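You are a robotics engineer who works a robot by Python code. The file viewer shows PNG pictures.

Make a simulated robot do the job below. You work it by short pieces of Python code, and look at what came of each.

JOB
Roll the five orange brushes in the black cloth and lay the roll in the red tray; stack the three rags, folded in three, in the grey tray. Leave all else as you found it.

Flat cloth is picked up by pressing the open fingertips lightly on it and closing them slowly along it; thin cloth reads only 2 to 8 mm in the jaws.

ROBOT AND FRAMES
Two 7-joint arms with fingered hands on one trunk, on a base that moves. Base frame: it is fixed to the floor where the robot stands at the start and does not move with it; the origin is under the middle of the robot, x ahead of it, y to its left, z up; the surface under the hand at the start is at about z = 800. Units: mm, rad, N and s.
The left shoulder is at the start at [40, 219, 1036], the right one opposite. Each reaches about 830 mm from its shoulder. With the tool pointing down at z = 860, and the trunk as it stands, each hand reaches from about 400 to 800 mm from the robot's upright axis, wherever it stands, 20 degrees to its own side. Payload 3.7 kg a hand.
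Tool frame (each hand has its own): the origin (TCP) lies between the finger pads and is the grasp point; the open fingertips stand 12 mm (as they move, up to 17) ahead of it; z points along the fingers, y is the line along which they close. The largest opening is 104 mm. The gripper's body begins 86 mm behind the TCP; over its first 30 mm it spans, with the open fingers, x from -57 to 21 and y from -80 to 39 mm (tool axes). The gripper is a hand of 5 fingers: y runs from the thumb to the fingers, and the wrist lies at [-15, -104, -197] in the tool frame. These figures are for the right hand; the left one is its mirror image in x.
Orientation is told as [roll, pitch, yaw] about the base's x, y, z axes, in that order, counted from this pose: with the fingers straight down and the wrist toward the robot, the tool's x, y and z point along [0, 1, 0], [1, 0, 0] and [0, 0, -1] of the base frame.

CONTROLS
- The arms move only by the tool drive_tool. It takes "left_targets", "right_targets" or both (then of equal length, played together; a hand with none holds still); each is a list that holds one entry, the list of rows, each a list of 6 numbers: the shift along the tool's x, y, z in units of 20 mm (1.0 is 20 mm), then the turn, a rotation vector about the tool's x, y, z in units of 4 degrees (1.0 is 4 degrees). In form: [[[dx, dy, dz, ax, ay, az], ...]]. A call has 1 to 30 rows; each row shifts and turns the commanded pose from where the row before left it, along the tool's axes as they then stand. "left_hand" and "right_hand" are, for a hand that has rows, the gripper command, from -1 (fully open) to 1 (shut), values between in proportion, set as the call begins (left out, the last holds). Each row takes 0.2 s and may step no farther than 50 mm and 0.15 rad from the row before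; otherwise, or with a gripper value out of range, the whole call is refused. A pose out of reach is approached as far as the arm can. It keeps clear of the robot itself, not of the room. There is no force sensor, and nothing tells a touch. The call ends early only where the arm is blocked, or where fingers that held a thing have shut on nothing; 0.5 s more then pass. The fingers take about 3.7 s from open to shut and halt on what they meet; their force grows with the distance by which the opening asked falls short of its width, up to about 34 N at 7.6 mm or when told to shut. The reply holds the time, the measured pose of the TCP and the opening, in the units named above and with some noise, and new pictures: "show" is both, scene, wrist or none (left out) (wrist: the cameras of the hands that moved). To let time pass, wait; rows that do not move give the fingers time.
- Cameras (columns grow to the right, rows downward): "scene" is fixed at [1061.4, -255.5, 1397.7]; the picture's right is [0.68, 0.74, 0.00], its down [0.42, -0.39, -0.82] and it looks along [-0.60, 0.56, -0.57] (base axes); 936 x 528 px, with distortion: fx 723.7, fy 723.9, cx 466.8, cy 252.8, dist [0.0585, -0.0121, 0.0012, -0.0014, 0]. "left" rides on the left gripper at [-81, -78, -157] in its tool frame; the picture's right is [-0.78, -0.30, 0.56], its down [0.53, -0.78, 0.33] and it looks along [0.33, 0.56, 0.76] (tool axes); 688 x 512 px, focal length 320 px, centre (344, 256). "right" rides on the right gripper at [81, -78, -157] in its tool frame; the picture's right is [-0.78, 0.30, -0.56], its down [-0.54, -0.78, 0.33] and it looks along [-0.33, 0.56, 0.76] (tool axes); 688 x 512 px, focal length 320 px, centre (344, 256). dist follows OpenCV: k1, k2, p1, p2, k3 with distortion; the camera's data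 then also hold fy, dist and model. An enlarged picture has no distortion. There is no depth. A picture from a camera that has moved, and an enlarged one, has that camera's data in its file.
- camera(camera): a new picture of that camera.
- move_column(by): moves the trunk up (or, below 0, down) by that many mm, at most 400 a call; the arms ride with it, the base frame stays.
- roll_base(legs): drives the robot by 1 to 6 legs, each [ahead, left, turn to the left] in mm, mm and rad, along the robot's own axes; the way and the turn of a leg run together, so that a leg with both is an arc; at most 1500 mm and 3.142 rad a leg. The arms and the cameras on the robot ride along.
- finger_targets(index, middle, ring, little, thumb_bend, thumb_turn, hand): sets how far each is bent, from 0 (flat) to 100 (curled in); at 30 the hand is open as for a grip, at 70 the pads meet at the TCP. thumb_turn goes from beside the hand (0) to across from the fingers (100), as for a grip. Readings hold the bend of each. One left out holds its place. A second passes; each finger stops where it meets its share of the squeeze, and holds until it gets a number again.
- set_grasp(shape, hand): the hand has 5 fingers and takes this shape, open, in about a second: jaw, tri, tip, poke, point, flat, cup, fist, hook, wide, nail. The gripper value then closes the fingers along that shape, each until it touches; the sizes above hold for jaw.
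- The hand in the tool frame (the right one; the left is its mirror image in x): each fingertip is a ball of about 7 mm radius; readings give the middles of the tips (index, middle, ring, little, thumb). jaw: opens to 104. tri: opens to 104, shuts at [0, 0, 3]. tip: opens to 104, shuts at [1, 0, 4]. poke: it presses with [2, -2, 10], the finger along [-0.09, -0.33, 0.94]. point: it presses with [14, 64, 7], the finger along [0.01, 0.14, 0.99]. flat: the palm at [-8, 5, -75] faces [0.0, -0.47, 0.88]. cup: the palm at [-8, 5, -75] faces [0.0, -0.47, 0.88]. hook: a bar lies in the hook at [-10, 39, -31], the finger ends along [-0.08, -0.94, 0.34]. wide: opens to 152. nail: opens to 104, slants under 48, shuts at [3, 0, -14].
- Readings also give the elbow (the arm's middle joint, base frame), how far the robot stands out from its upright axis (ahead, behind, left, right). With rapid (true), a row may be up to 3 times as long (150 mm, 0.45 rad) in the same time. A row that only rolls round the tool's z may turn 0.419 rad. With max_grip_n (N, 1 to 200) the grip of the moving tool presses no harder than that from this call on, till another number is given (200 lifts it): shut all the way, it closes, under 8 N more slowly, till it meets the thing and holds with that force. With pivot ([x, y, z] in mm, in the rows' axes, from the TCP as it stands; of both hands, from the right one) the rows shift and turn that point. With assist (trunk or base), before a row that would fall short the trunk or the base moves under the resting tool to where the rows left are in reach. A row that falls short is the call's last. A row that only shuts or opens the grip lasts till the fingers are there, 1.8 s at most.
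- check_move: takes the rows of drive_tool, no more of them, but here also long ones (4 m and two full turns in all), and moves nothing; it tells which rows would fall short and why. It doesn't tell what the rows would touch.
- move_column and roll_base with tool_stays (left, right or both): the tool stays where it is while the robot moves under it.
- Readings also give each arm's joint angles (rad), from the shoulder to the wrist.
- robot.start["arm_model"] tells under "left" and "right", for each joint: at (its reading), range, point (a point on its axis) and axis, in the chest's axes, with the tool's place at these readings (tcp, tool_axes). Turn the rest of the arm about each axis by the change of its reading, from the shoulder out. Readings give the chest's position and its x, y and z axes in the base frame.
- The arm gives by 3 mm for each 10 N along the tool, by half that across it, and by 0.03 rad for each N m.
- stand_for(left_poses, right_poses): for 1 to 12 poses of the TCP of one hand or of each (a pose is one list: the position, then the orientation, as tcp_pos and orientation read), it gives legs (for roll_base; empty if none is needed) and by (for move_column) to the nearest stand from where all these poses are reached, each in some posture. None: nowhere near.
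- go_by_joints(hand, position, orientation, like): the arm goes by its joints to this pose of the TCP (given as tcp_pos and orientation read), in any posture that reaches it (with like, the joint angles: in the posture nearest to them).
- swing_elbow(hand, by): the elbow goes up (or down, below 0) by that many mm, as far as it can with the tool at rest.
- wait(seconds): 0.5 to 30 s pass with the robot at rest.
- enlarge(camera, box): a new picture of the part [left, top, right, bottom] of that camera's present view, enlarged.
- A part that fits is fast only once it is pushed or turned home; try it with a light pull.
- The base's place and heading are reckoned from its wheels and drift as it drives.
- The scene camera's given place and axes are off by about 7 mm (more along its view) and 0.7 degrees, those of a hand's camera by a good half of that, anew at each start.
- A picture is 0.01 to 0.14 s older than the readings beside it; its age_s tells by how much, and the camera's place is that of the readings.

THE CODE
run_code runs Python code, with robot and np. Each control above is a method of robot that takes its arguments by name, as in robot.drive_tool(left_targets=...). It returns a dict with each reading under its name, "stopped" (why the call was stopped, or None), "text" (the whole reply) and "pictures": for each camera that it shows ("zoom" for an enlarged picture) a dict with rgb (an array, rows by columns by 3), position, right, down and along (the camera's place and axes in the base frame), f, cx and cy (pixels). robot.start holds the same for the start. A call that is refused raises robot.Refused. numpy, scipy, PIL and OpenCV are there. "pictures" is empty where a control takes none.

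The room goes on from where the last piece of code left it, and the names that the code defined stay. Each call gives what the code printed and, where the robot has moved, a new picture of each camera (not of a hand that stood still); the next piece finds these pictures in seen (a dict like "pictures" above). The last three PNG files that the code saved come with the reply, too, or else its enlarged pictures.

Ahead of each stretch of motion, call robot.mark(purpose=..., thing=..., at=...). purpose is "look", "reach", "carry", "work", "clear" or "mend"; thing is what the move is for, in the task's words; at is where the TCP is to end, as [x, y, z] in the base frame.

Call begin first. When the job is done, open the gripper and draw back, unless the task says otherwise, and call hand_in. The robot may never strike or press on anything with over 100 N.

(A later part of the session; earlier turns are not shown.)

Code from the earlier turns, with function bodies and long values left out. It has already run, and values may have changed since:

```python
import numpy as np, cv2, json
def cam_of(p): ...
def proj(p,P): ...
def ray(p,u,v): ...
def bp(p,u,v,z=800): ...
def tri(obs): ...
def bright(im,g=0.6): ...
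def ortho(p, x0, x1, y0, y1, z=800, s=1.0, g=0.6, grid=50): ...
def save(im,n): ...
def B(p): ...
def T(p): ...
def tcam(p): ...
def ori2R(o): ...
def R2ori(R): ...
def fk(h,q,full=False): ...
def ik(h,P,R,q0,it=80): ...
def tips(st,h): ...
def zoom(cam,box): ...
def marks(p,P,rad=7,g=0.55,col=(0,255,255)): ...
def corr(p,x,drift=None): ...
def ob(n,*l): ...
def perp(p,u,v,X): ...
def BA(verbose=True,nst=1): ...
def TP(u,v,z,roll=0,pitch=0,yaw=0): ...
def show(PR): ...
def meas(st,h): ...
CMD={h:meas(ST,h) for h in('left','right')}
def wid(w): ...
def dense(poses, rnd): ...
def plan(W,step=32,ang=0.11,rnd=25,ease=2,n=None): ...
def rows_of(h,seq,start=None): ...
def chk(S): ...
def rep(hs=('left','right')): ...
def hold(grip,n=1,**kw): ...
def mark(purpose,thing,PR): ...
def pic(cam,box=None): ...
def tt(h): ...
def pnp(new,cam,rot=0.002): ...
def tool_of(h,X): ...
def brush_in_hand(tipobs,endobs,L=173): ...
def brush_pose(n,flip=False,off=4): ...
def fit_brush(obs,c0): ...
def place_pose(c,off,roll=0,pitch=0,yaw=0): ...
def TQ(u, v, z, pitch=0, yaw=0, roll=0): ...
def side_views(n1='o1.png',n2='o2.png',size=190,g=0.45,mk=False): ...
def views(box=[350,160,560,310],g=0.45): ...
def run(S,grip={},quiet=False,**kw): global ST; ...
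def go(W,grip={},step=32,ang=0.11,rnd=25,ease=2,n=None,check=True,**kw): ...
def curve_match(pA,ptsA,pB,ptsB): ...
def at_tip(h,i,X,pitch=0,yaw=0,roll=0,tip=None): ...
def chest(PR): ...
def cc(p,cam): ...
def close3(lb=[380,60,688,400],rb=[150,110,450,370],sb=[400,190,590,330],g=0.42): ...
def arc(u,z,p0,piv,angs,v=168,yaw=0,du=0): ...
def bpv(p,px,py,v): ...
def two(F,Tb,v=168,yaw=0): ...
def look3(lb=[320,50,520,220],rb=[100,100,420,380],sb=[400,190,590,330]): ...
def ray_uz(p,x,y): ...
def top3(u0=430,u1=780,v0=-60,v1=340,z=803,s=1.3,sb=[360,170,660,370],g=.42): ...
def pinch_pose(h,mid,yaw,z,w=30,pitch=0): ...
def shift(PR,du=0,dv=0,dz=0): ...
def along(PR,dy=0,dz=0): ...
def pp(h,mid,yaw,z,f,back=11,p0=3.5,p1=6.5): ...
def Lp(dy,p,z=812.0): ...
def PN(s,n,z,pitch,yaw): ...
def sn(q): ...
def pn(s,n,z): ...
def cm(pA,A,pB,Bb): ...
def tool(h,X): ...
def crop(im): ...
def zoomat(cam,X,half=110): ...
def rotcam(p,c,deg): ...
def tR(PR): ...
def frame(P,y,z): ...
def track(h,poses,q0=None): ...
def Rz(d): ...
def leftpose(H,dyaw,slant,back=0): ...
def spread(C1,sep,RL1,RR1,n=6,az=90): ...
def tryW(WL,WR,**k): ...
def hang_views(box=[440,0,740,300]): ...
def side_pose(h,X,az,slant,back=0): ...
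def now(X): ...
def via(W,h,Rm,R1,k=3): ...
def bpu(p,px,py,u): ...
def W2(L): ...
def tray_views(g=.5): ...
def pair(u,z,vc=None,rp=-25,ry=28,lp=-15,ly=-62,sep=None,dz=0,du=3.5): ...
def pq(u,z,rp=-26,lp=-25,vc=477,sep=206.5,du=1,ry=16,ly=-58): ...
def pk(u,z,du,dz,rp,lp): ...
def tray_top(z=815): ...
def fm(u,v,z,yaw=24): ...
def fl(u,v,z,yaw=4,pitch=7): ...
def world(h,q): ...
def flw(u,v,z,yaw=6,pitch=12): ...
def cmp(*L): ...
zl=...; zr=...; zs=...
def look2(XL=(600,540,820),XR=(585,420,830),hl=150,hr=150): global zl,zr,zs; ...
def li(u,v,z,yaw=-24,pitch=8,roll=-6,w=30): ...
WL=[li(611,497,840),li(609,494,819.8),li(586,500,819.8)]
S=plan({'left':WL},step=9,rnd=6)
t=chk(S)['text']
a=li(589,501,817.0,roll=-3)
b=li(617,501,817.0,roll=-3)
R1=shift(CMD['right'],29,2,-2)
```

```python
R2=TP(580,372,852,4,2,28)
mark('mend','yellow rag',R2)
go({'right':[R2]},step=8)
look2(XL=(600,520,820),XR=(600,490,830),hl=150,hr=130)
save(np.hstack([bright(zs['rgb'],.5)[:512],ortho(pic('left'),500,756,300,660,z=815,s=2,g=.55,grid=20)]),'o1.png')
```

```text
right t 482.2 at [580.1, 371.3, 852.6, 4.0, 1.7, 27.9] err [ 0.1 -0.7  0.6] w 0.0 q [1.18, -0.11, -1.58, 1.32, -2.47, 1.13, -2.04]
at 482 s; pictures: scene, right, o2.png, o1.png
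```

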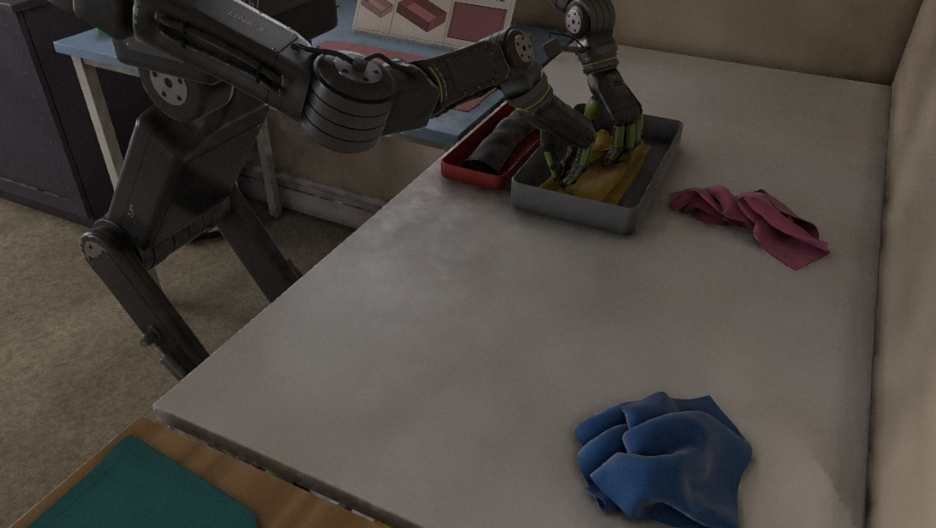

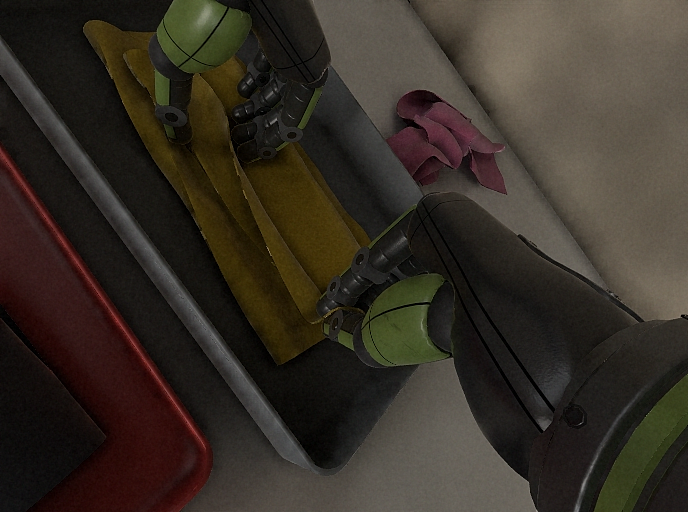

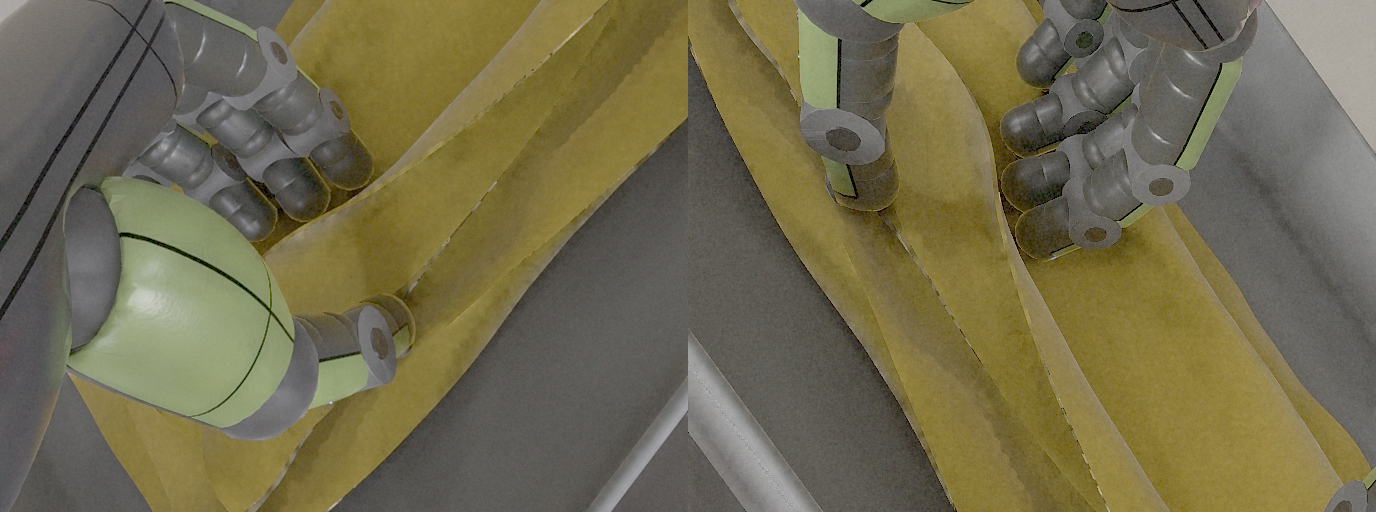

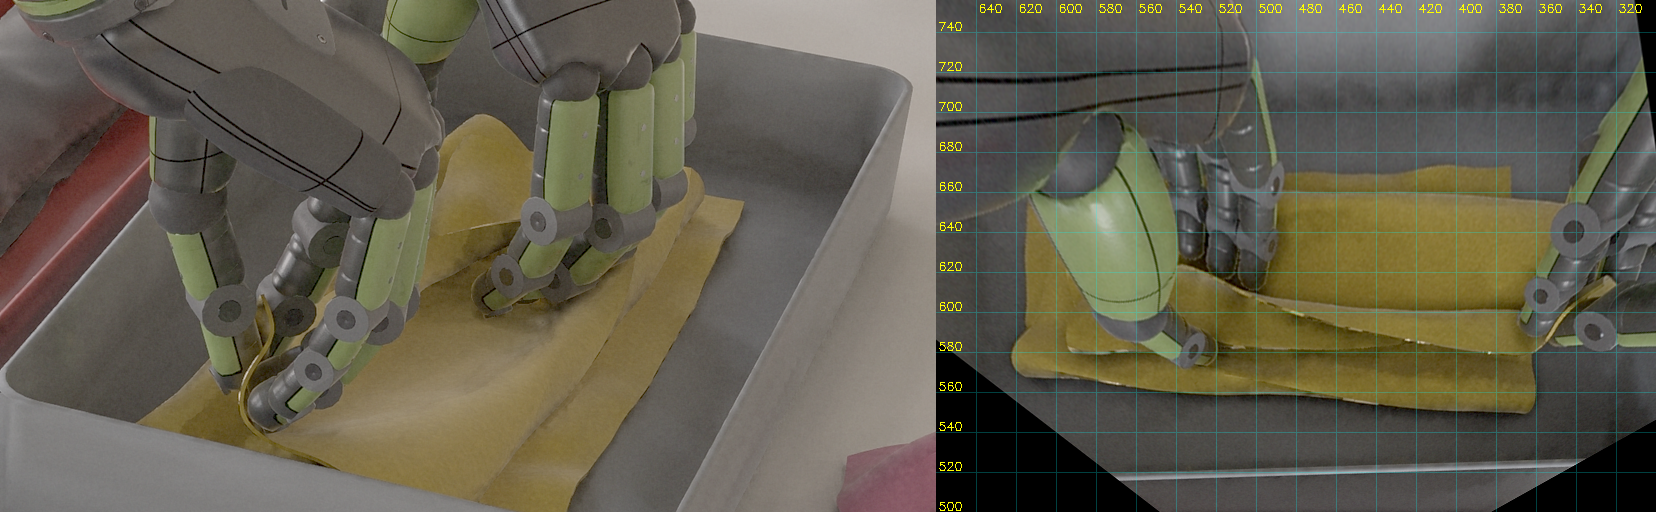

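```python
zs2=pic('scene',[585,122,625,152])
save(bright(zs2['rgb'],.5),'o1.png')
E=curve_match(zl,[(265,250),(310,225),(370,185),(440,148),(500,100),(560,45)],zs,[(530,218),(480,225),(440,236),(400,250)])
print()
E2=curve_match(zr,[(240,40),(285,100),(305,170),(322,240),(345,320),(385,440)],zs,[(530,218),(480,225),(440,236),(400,250)])
print(bp(zs,530,218,830),bp(zs,480,225,835),bp(zs,440,236,838))
```

```text
[615.7 531.6 829.3] [0.1, 0.1]
[607.9 517.3 831.9] [0.1, 0.1]
[599.5 498.5 834.7] [0.1, 0.1]
[590.2 480.5 835. ] [0.0, 0.0]
[588.4 465.3 839.2] [4.9, 4.9]
[587.7 450.2 844.7] [10.0, 10.0]

[612.  558.4 821.6] [5.8, 5.8]
[614.2 539.3 826.4] [1.1, 1.1]
[604.4 515.7 831.2] [0.0, 0.0]
[595.  494.5 833.5] [0.1, 0.1]
[588.7 473.7 835.5] [2.5, 2.5]
[586.8 447.3 841.3] [13.4, 13.4]
[615.9642382  530.02706471 830.        ] [605.94753401 507.53990853 835.        ] [598.8467109  488.10461167 838.        ]
at 482 s; pictures: o1.png
```

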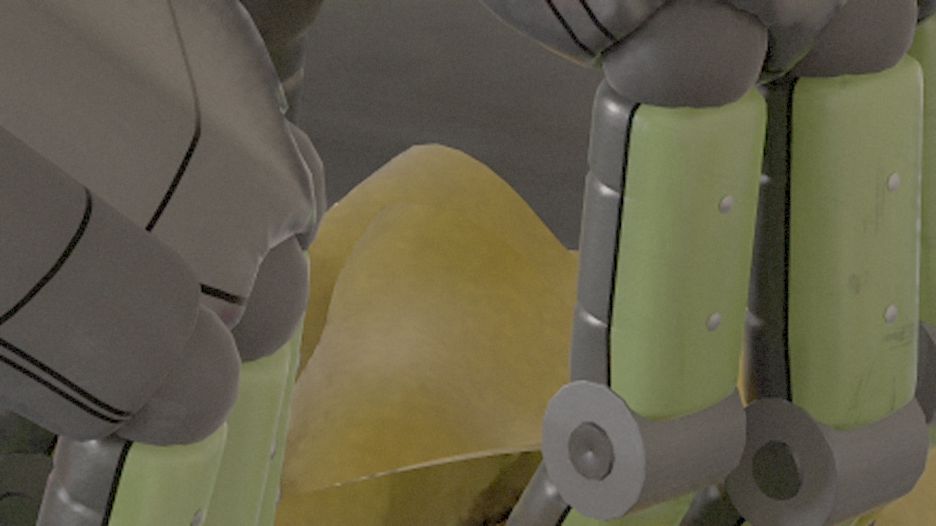

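```python
a=TP(598,521,827,-3,4,-22)
mark('mend','yellow rag',TP(598,523,856,-3,0,-20))
S=plan({'left':[a]},n=3,ease=0);S['left']+= [a]*4
run(S,{'left':0},max_grip_n=20)
go({'left':[TP(600,523,856,-3,0,-20)],'right':[TP(592,375,858,4,2,28)]},step=8)
look2(XL=(600,530,840),XR=(600,500,840),hl=170,hr=150)
save(np.hstack([bright(zs['rgb'],.5)[:512],ortho(pic('left'),500,756,300,660,z=815,s=2,g=.55,grid=20)]),'o1.png')
```

```text
left t 484.3 at [597.9, 520.6, 827.5, -3.3, 4.3, -21.6] err [-0.1 -0.4  0.5] w 0.0 q [1.43, 1.21, -1.93, 1.68, 1.39, -0.51, 0.21]
left t 486.2 at [599.9, 523.5, 855.6, -3.1, 0.6, -19.8] err [-0.1  0.5 -0.4] w 0.0 q [1.46, 1.28, -1.9, 1.76, 1.32, -0.51, 0.28]
right t 486.2 at [592.0, 374.6, 859.3, 4.0, 1.8, 28.0] err [ 0.  -0.4  1.3] w 0.0 q [1.18, -0.12, -1.54, 1.27, -2.45, 1.12, -2.09]
at 486 s; pictures: scene, right, left, o2.png, o1.png
```

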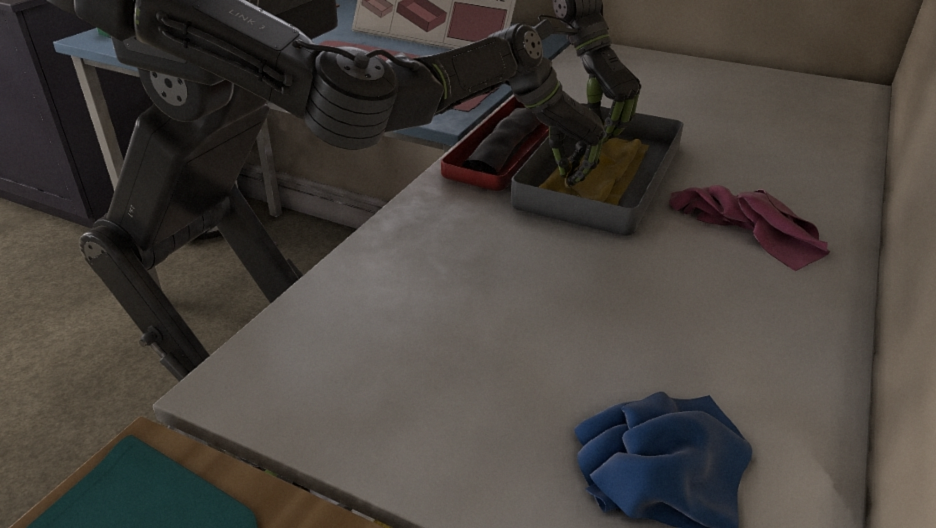

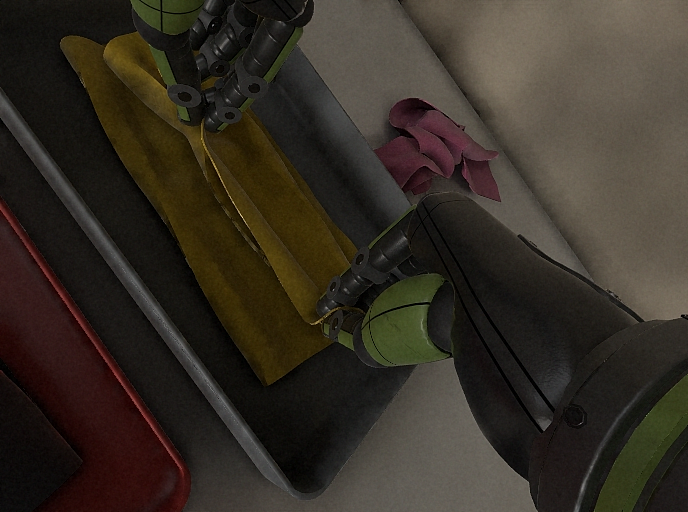

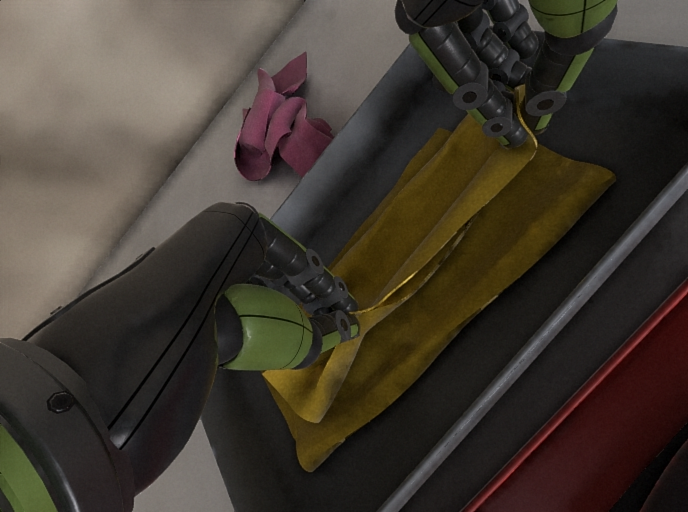

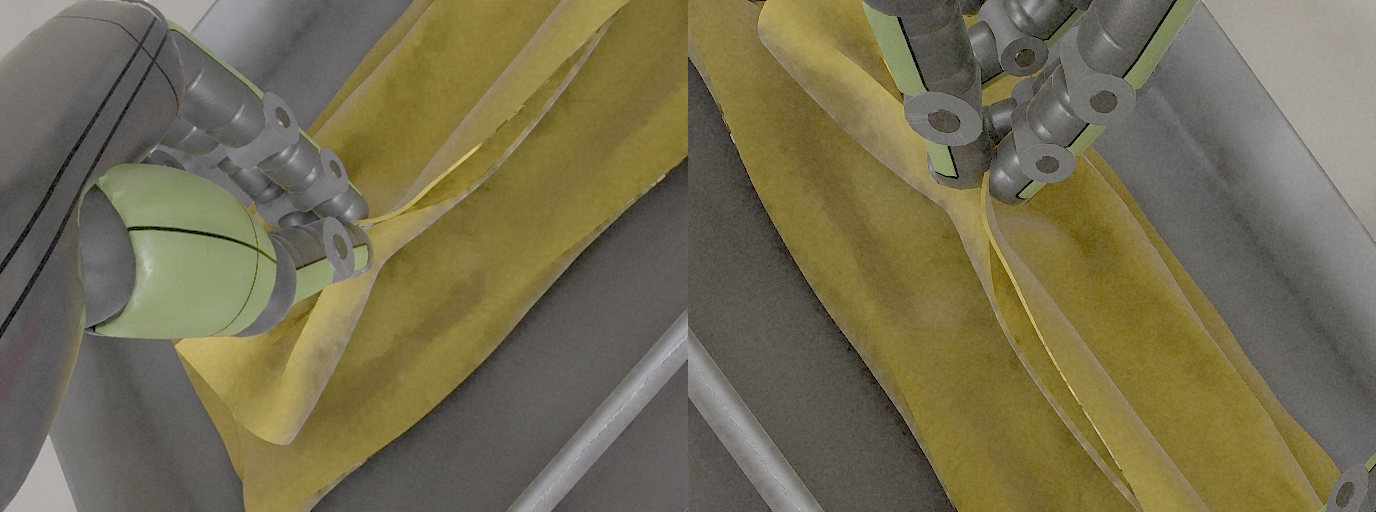

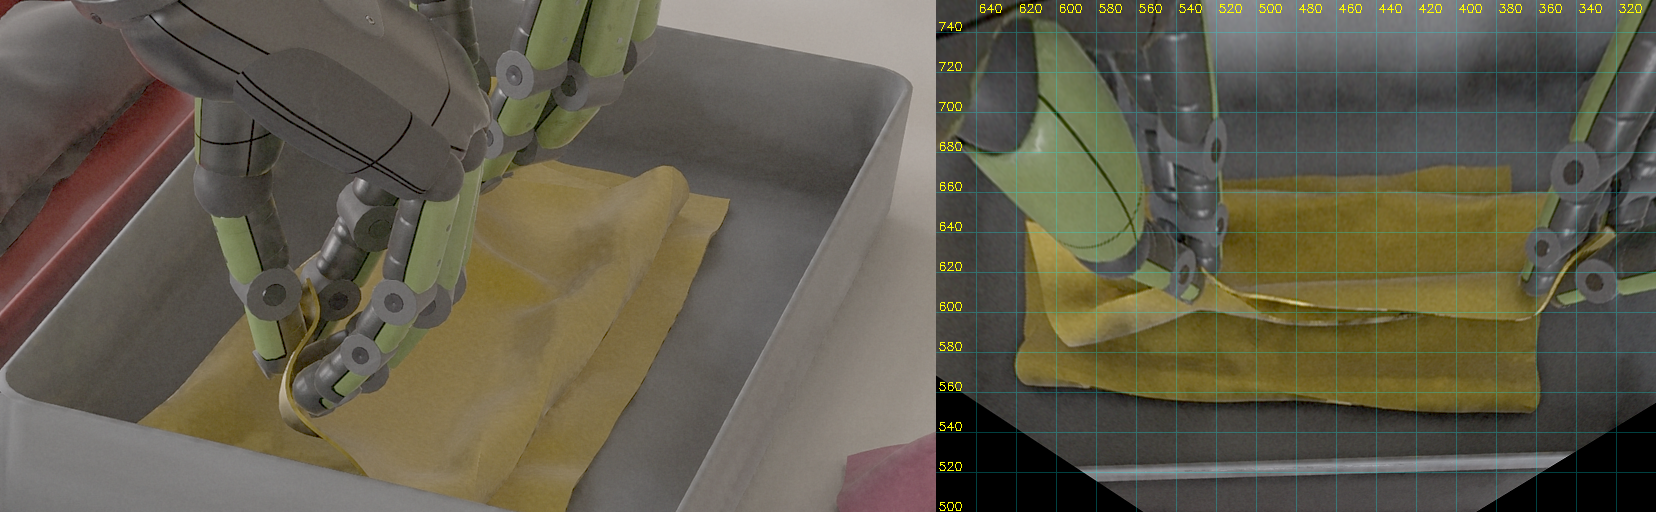

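```python
WL=[TQ(594,523,860,-16,-16,-3),TQ(584,523,862,-36,-12,-3)]
WR=[TQ(584,374,848,-8,28,4),TQ(572,374,829,-14,28,4)]
S,t=tryW(WL,WR,step=8,ang=.09);print(t,track('left',S['left']),track('right',S['right']))
if t.startswith('every'):
    mark('mend','yellow rag',WR[-1])
    run(S)
    look2(XL=(590,560,840),XR=(590,480,830),hl=170,hr=170)
    save(np.hstack([bright(zs['rgb'],.5)[:512],ortho(pic('left'),500,756,300,660,z=815,s=2,g=.55,grid=20)]),'o1.png')
```

```text
every row is in reach (array([ 0.61362759,  1.41794764, -1.39108269,  1.9760052 , -0.94832646,
       -0.57233924,  2.18578584]), np.float64(0.0009214646938261243), np.float64(0.5340106962660116)) (array([ 1.1750498 , -0.11959234, -1.80278867,  1.42340743, -2.83234   ,
        1.12750206, -1.714114  ]), np.float64(0.0007182871371923401), np.float64(0.029999999999999805))
left t 488.8 at [582.9, 522.6, 862.1, 5.5, -34.8, -14.5] err [-1.1 -0.4  0.1] w 0.0 q [0.61, 1.42, -1.38, 1.99, -0.92, -0.57, 2.16]
right t 488.8 at [571.4, 373.9, 829.7, -2.5, -12.6, 28.3] err [-0.6 -0.1  0.7] w 0.0 q [1.14, -0.1, -1.76, 1.44, -2.87, 1.15, -1.75]
at 489 s; pictures: scene, right, left, o2.png, o1.png
```

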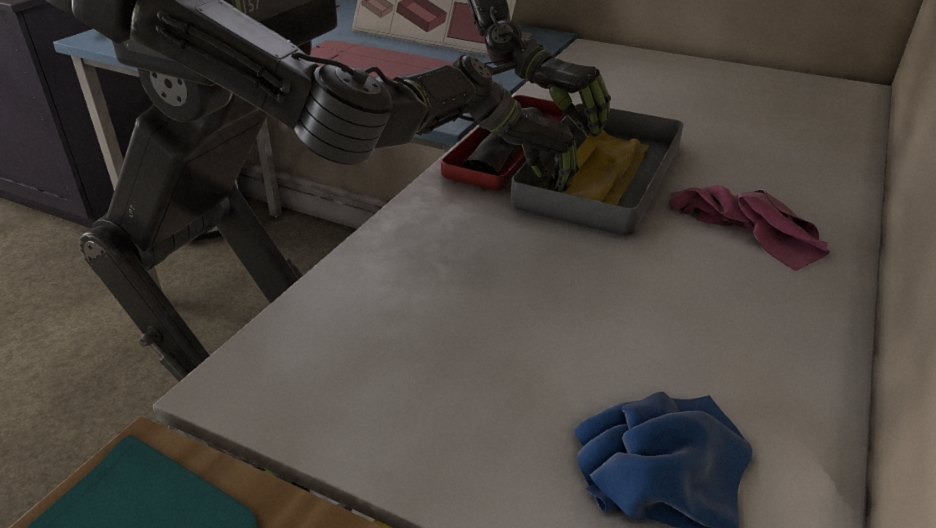

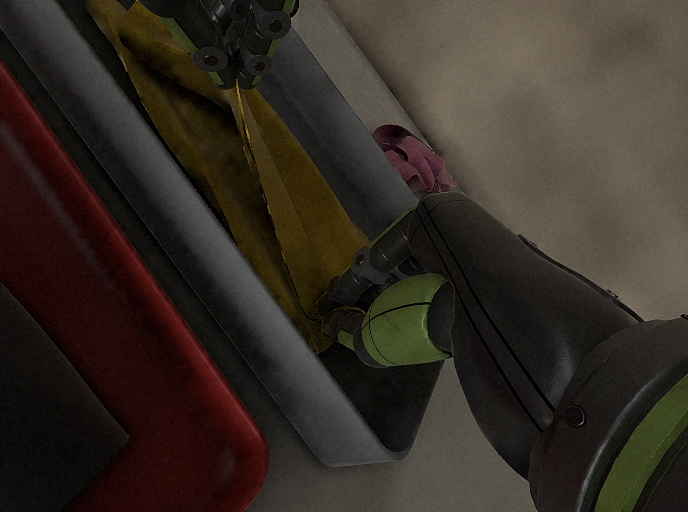

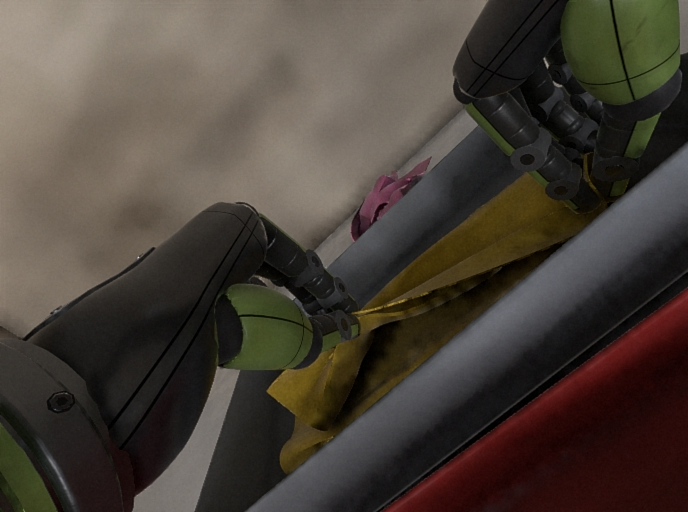

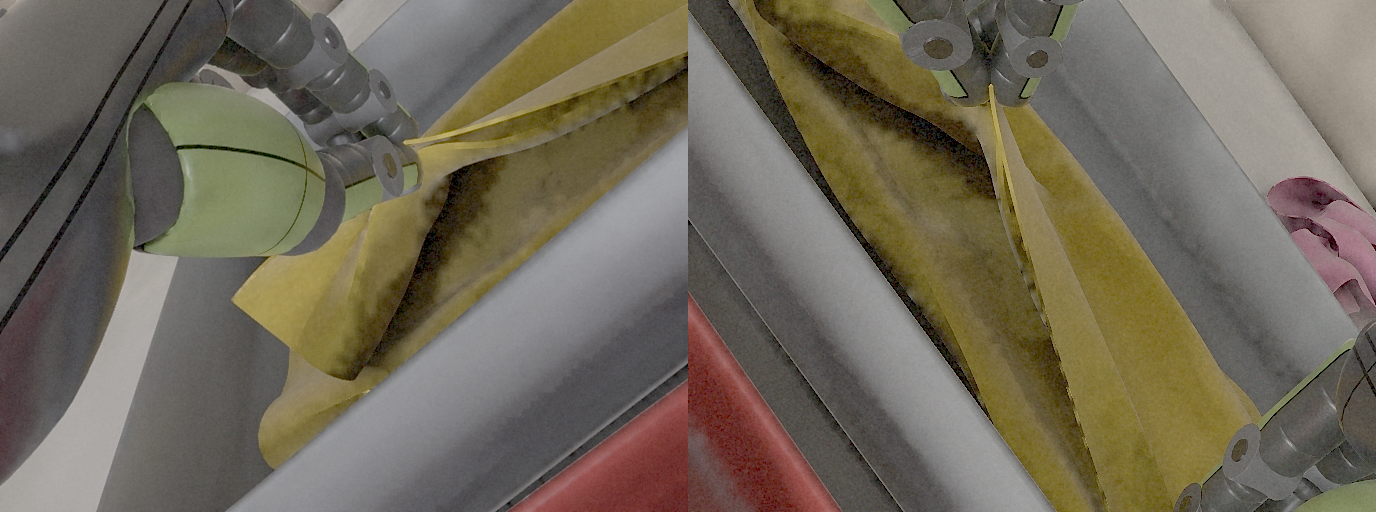

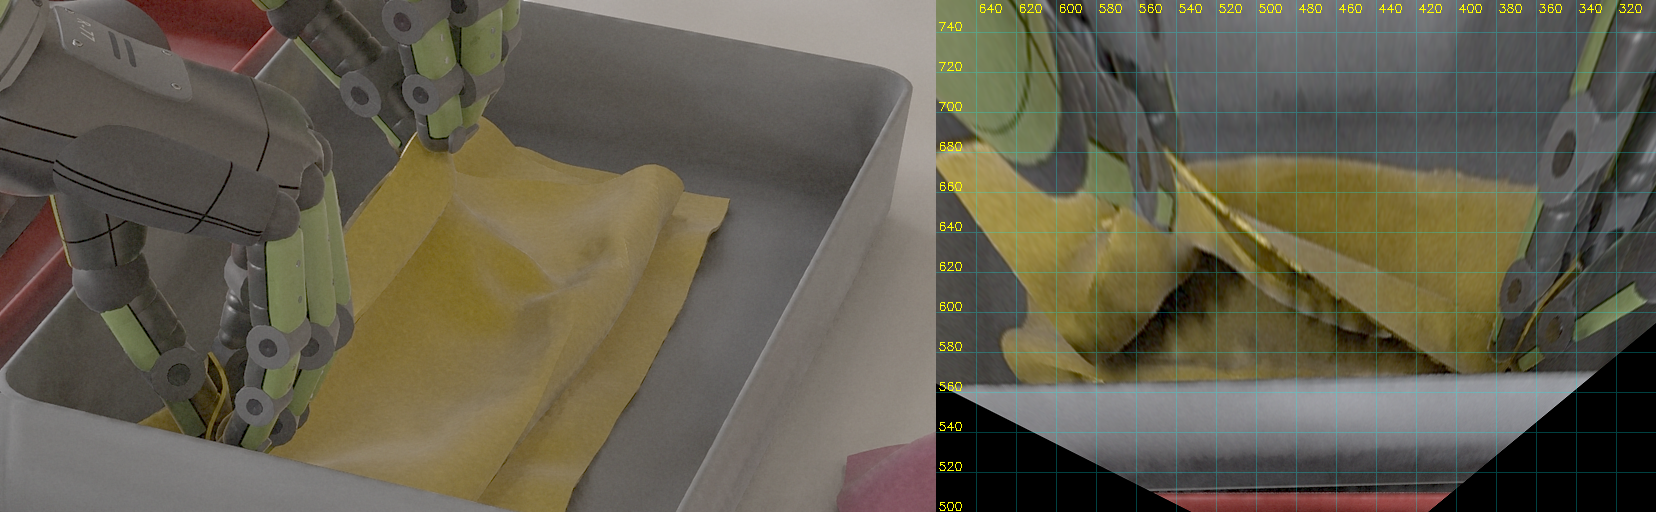

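```python
P0=CMD['right']
mark('clear','yellow rag',TP(600,270,930,4,-10,36))
run({'right':[shift(P0,2,0,0)]*3},{'right':13},quiet=True)
go({'right':[TQ(573,374,846,-10,28,4),TQ(562,372,866,-6,28,4),TP(575,340,905,4,-8,32),TP(600,290,930,4,-10,38)]},step=14,rnd=10)
look2(XL=(590,560,840),XR=(590,500,830),hl=170,hr=120)
save(np.hstack([bright(zs['rgb'],.5)[:512],ortho(pic('right'),500,756,300,660,z=815,s=2,g=.55,grid=20)]),'o1.png')
```

```text
right t 493.1 at [599.4, 289.8, 931.0, 3.7, -10.2, 37.9] err [-0.6 -0.2  1. ] w 12.7 q [1.31, 0.27, -1.56, 1.74, -2.47, 0.98, -2.11]
at 494 s; pictures: scene, right, o2.png, o1.png
```

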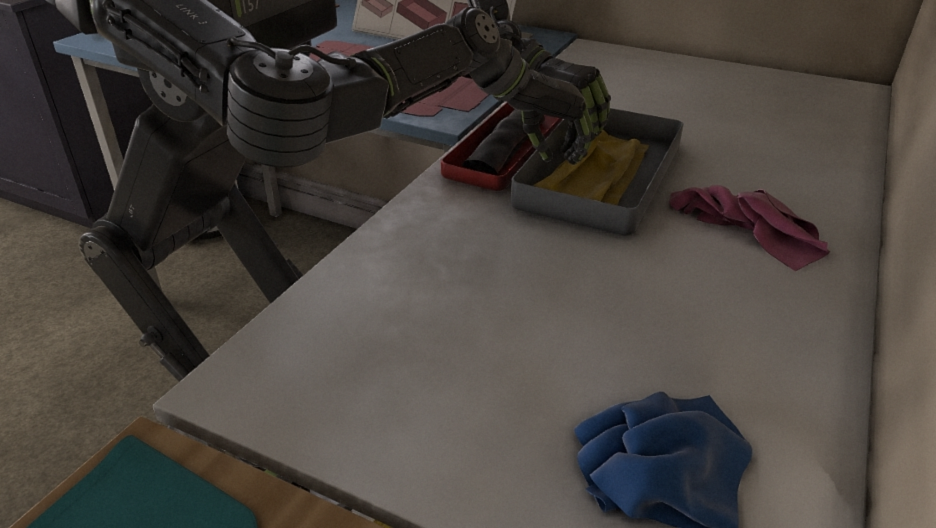

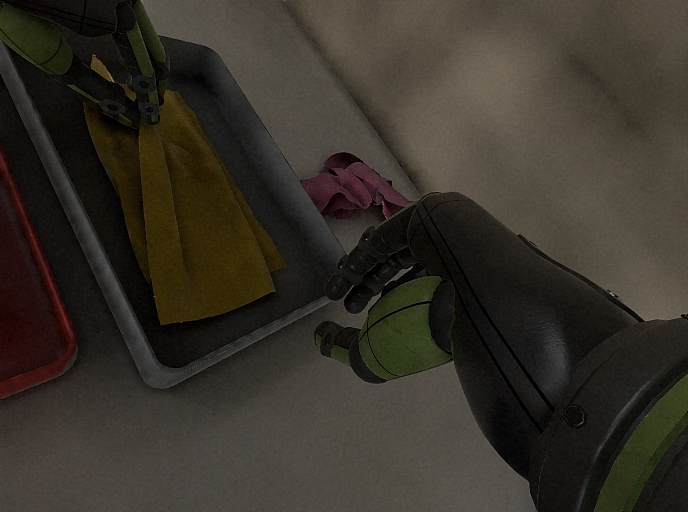

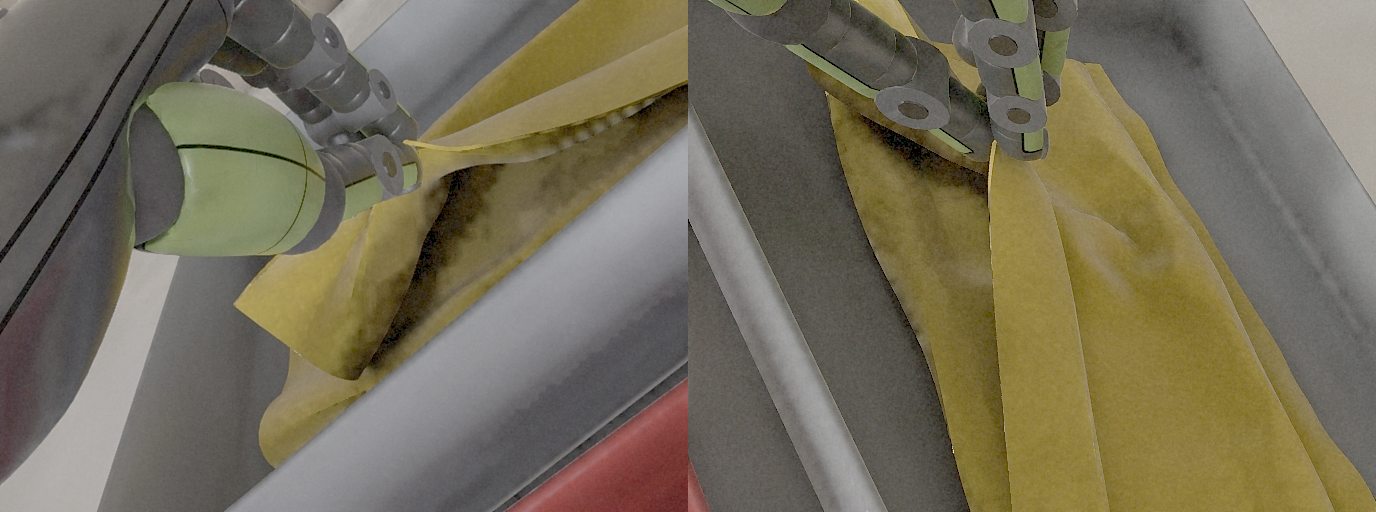

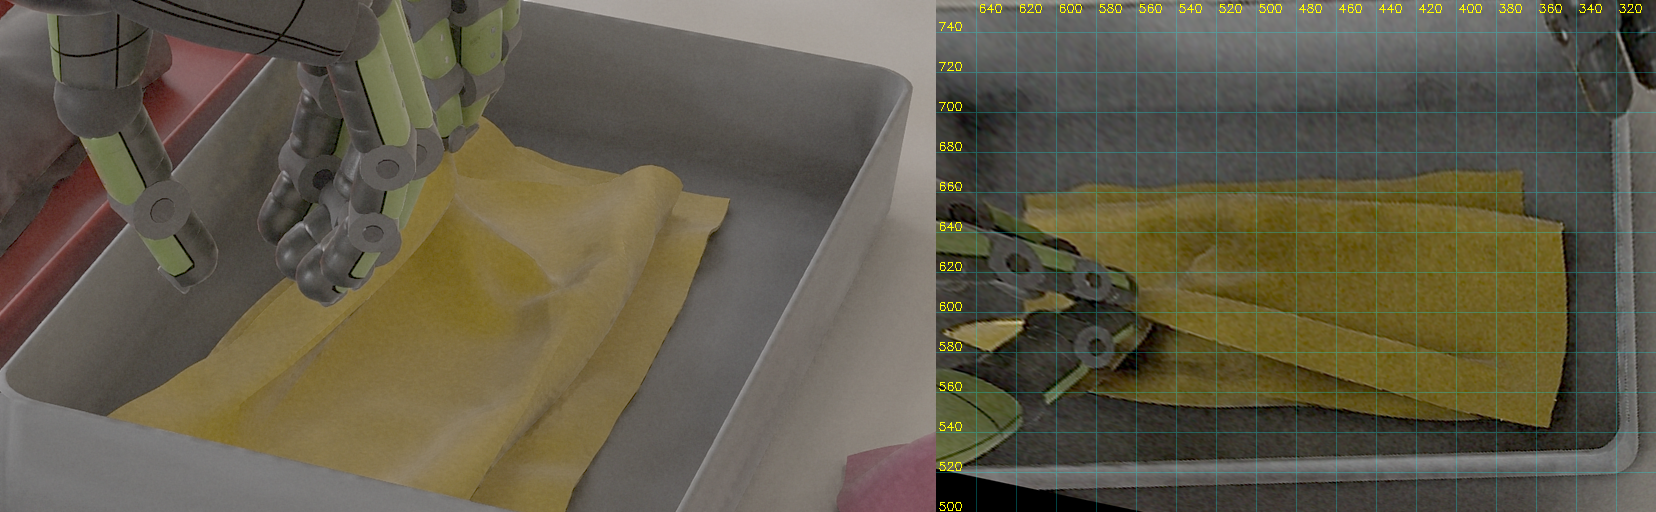

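```python
pr=pic('right');zr=pic('right',[70,35,250,170]);zr3=pic('right',[100,120,340,300])
save(np.hstack([bright(zr['rgb'],.45),bright(zr3['rgb'],.45)]),'o2.png')
print(tri([(zl,234,304),(pr,93,55)]))
zl=pic('left',[340,190,620,400]);save(bright(zl['rgb'],.45),'o1.png')
```

```text
(array([566.48968823, 580.50804358, 865.45866693]), [0.6, 0.6])
at 494 s; pictures: o2.png, o1.png
```

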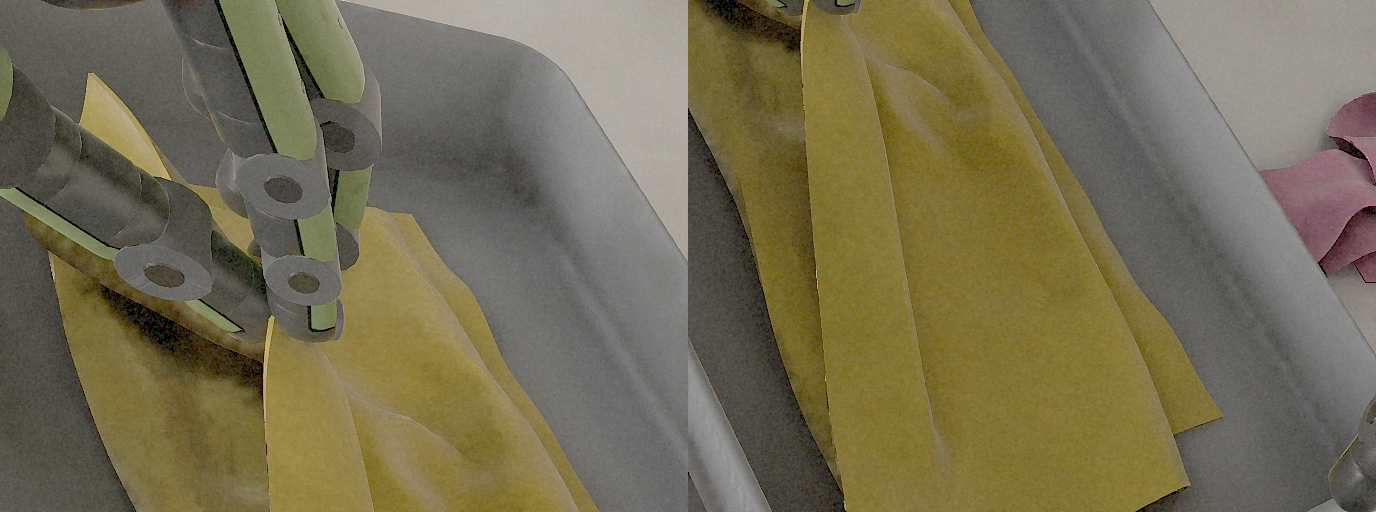

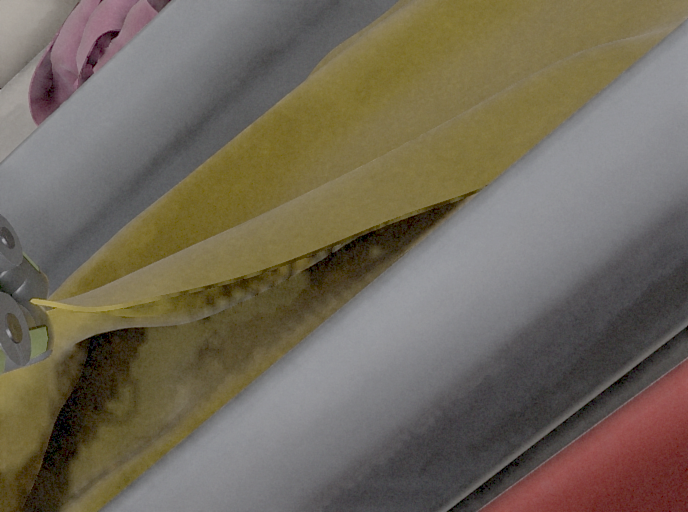

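```python
WL=[TQ(574,524,854,-26,0,0),TQ(564,525,842,-12,14,0)]
S=plan({'left':WL},step=8,ang=.09);t=chk(S)['text'];print(t[:100],track('left',S['left']))
if t.startswith('every'):
    mark('mend','yellow rag',WL[-1])
    run(S)
    look2(XL=(580,520,830),XR=(590,500,830),hl=200,hr=120)
    save(np.hstack([bright(zs['rgb'],.5)[:512],ortho(pic('right'),500,756,300,660,z=815,s=2,g=.55,grid=20)]),'o1.png')
```

```text
every row is in reach
left fingertips at the last pose, as now bent (base frame): [[358.0, 685.0, 83 (array([ 0.80175118,  1.34038404, -1.39929988,  2.09800328,  0.15183968,
       -0.91363485,  1.61832133]), np.float64(0.0008314618642474568), np.float64(0.41219356656547346))
left t 496.5 at [564.0, 524.0, 841.5, -2.7, -11.4, 14.4] err [ 0.  -1.  -0.5] w 0.0 q [0.86, 1.34, -1.46, 2.1, 0.16, -0.93, 1.63]
at 497 s; pictures: scene, left, o2.png, o1.png
```

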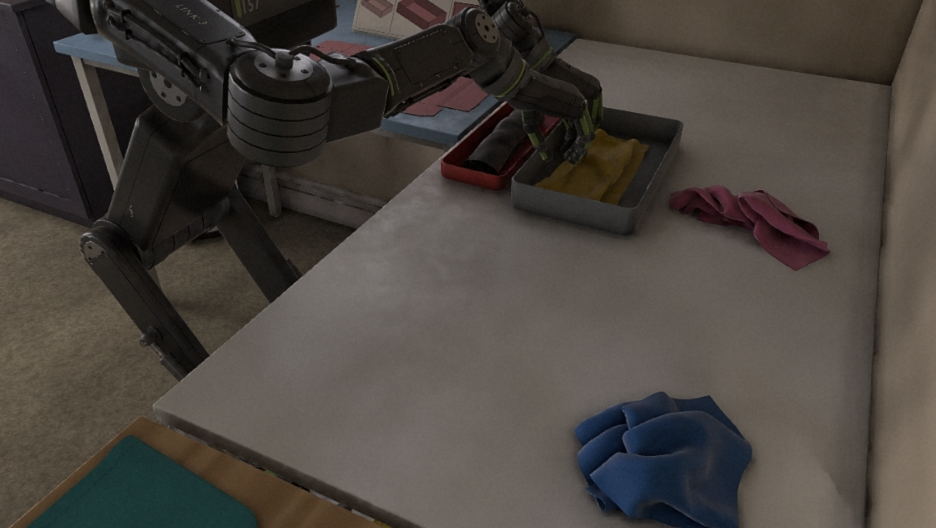

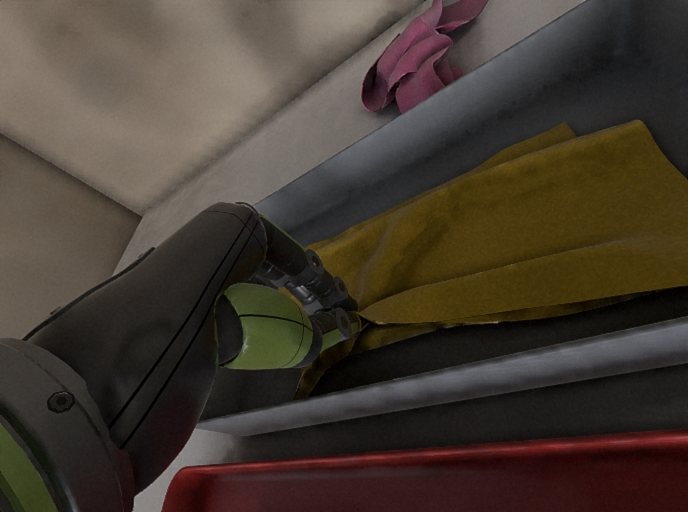

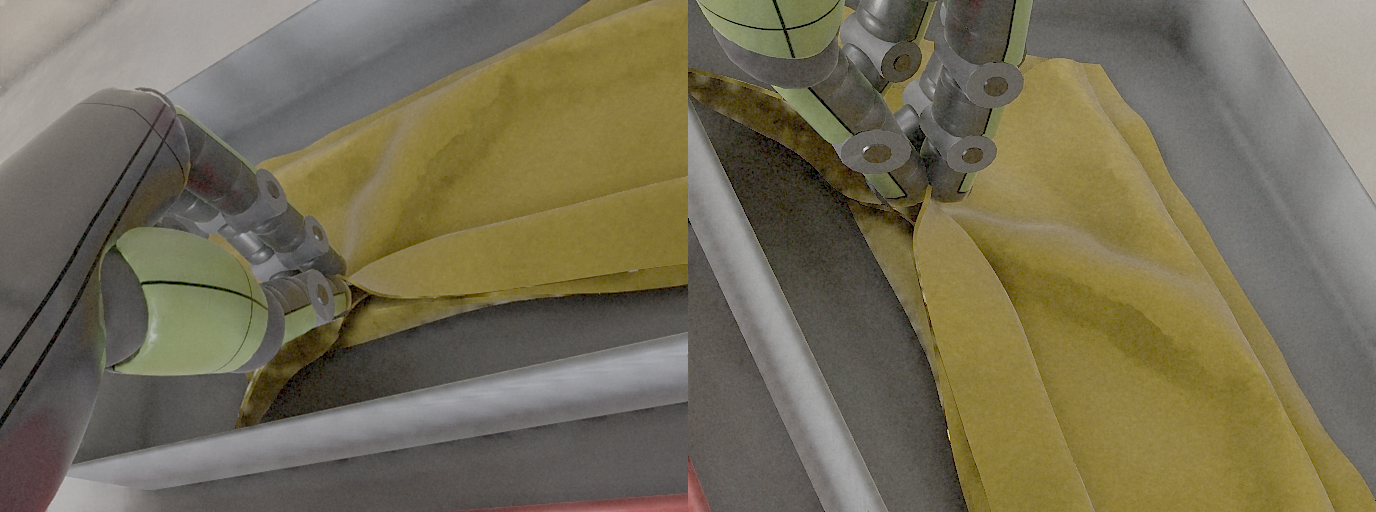

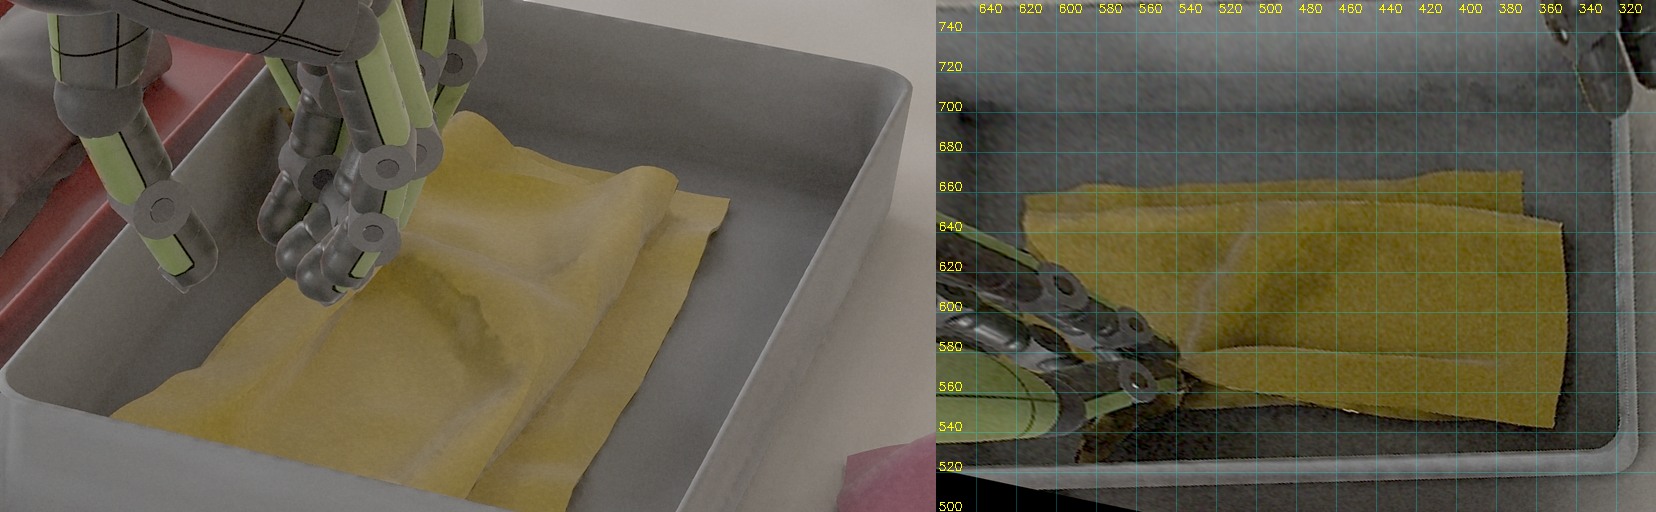

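```python
mark('mend','yellow rag',TQ(571,527,831,-14,3,0))
go({'left':[TQ(570,526,840,-16,7,0),TQ(571,527,831,-14,3,0)]},step=8,ang=.09)
look2(XL=(580,520,830),XR=(590,500,830),hl=200,hr=120)
save(np.hstack([bright(zs['rgb'],.5)[:512],ortho(pic('right'),500,756,300,660,z=815,s=2,g=.55,grid=20)]),'o0.png')
P0=CMD['left']
mark('clear','yellow rag',TP(600,540,930,0,-8,0))
run({'left':[shift(P0,2,0,0)]*3},{'left':13},quiet=True)
go({'left':[TQ(572,527,848,-10,3,0),TQ(563,527,868,-6,3,0),TP(585,530,905,0,-6,0),TP(610,530,935,0,-8,0)]},step=16,rnd=10)
pl,pr,zz=tray_top()
```

```text
left t 498.2 at [570.7, 526.5, 830.8, -0.8, -13.5, 3.5] err [-0.3 -0.5 -0.2] w 0.0 q [0.84, 1.36, -1.48, 2.04, 0.07, -0.72, 1.54]
left t 502.0 at [609.8, 530.0, 934.9, -0.2, -7.7, 0.3] err [-0.2 -0.  -0.1] w 14.6 q [1.14, 1.37, -1.36, 2.02, 0.79, -0.85, 0.94]
at 502 s; pictures: scene, left, o0.png, o2.png, o1.png
```

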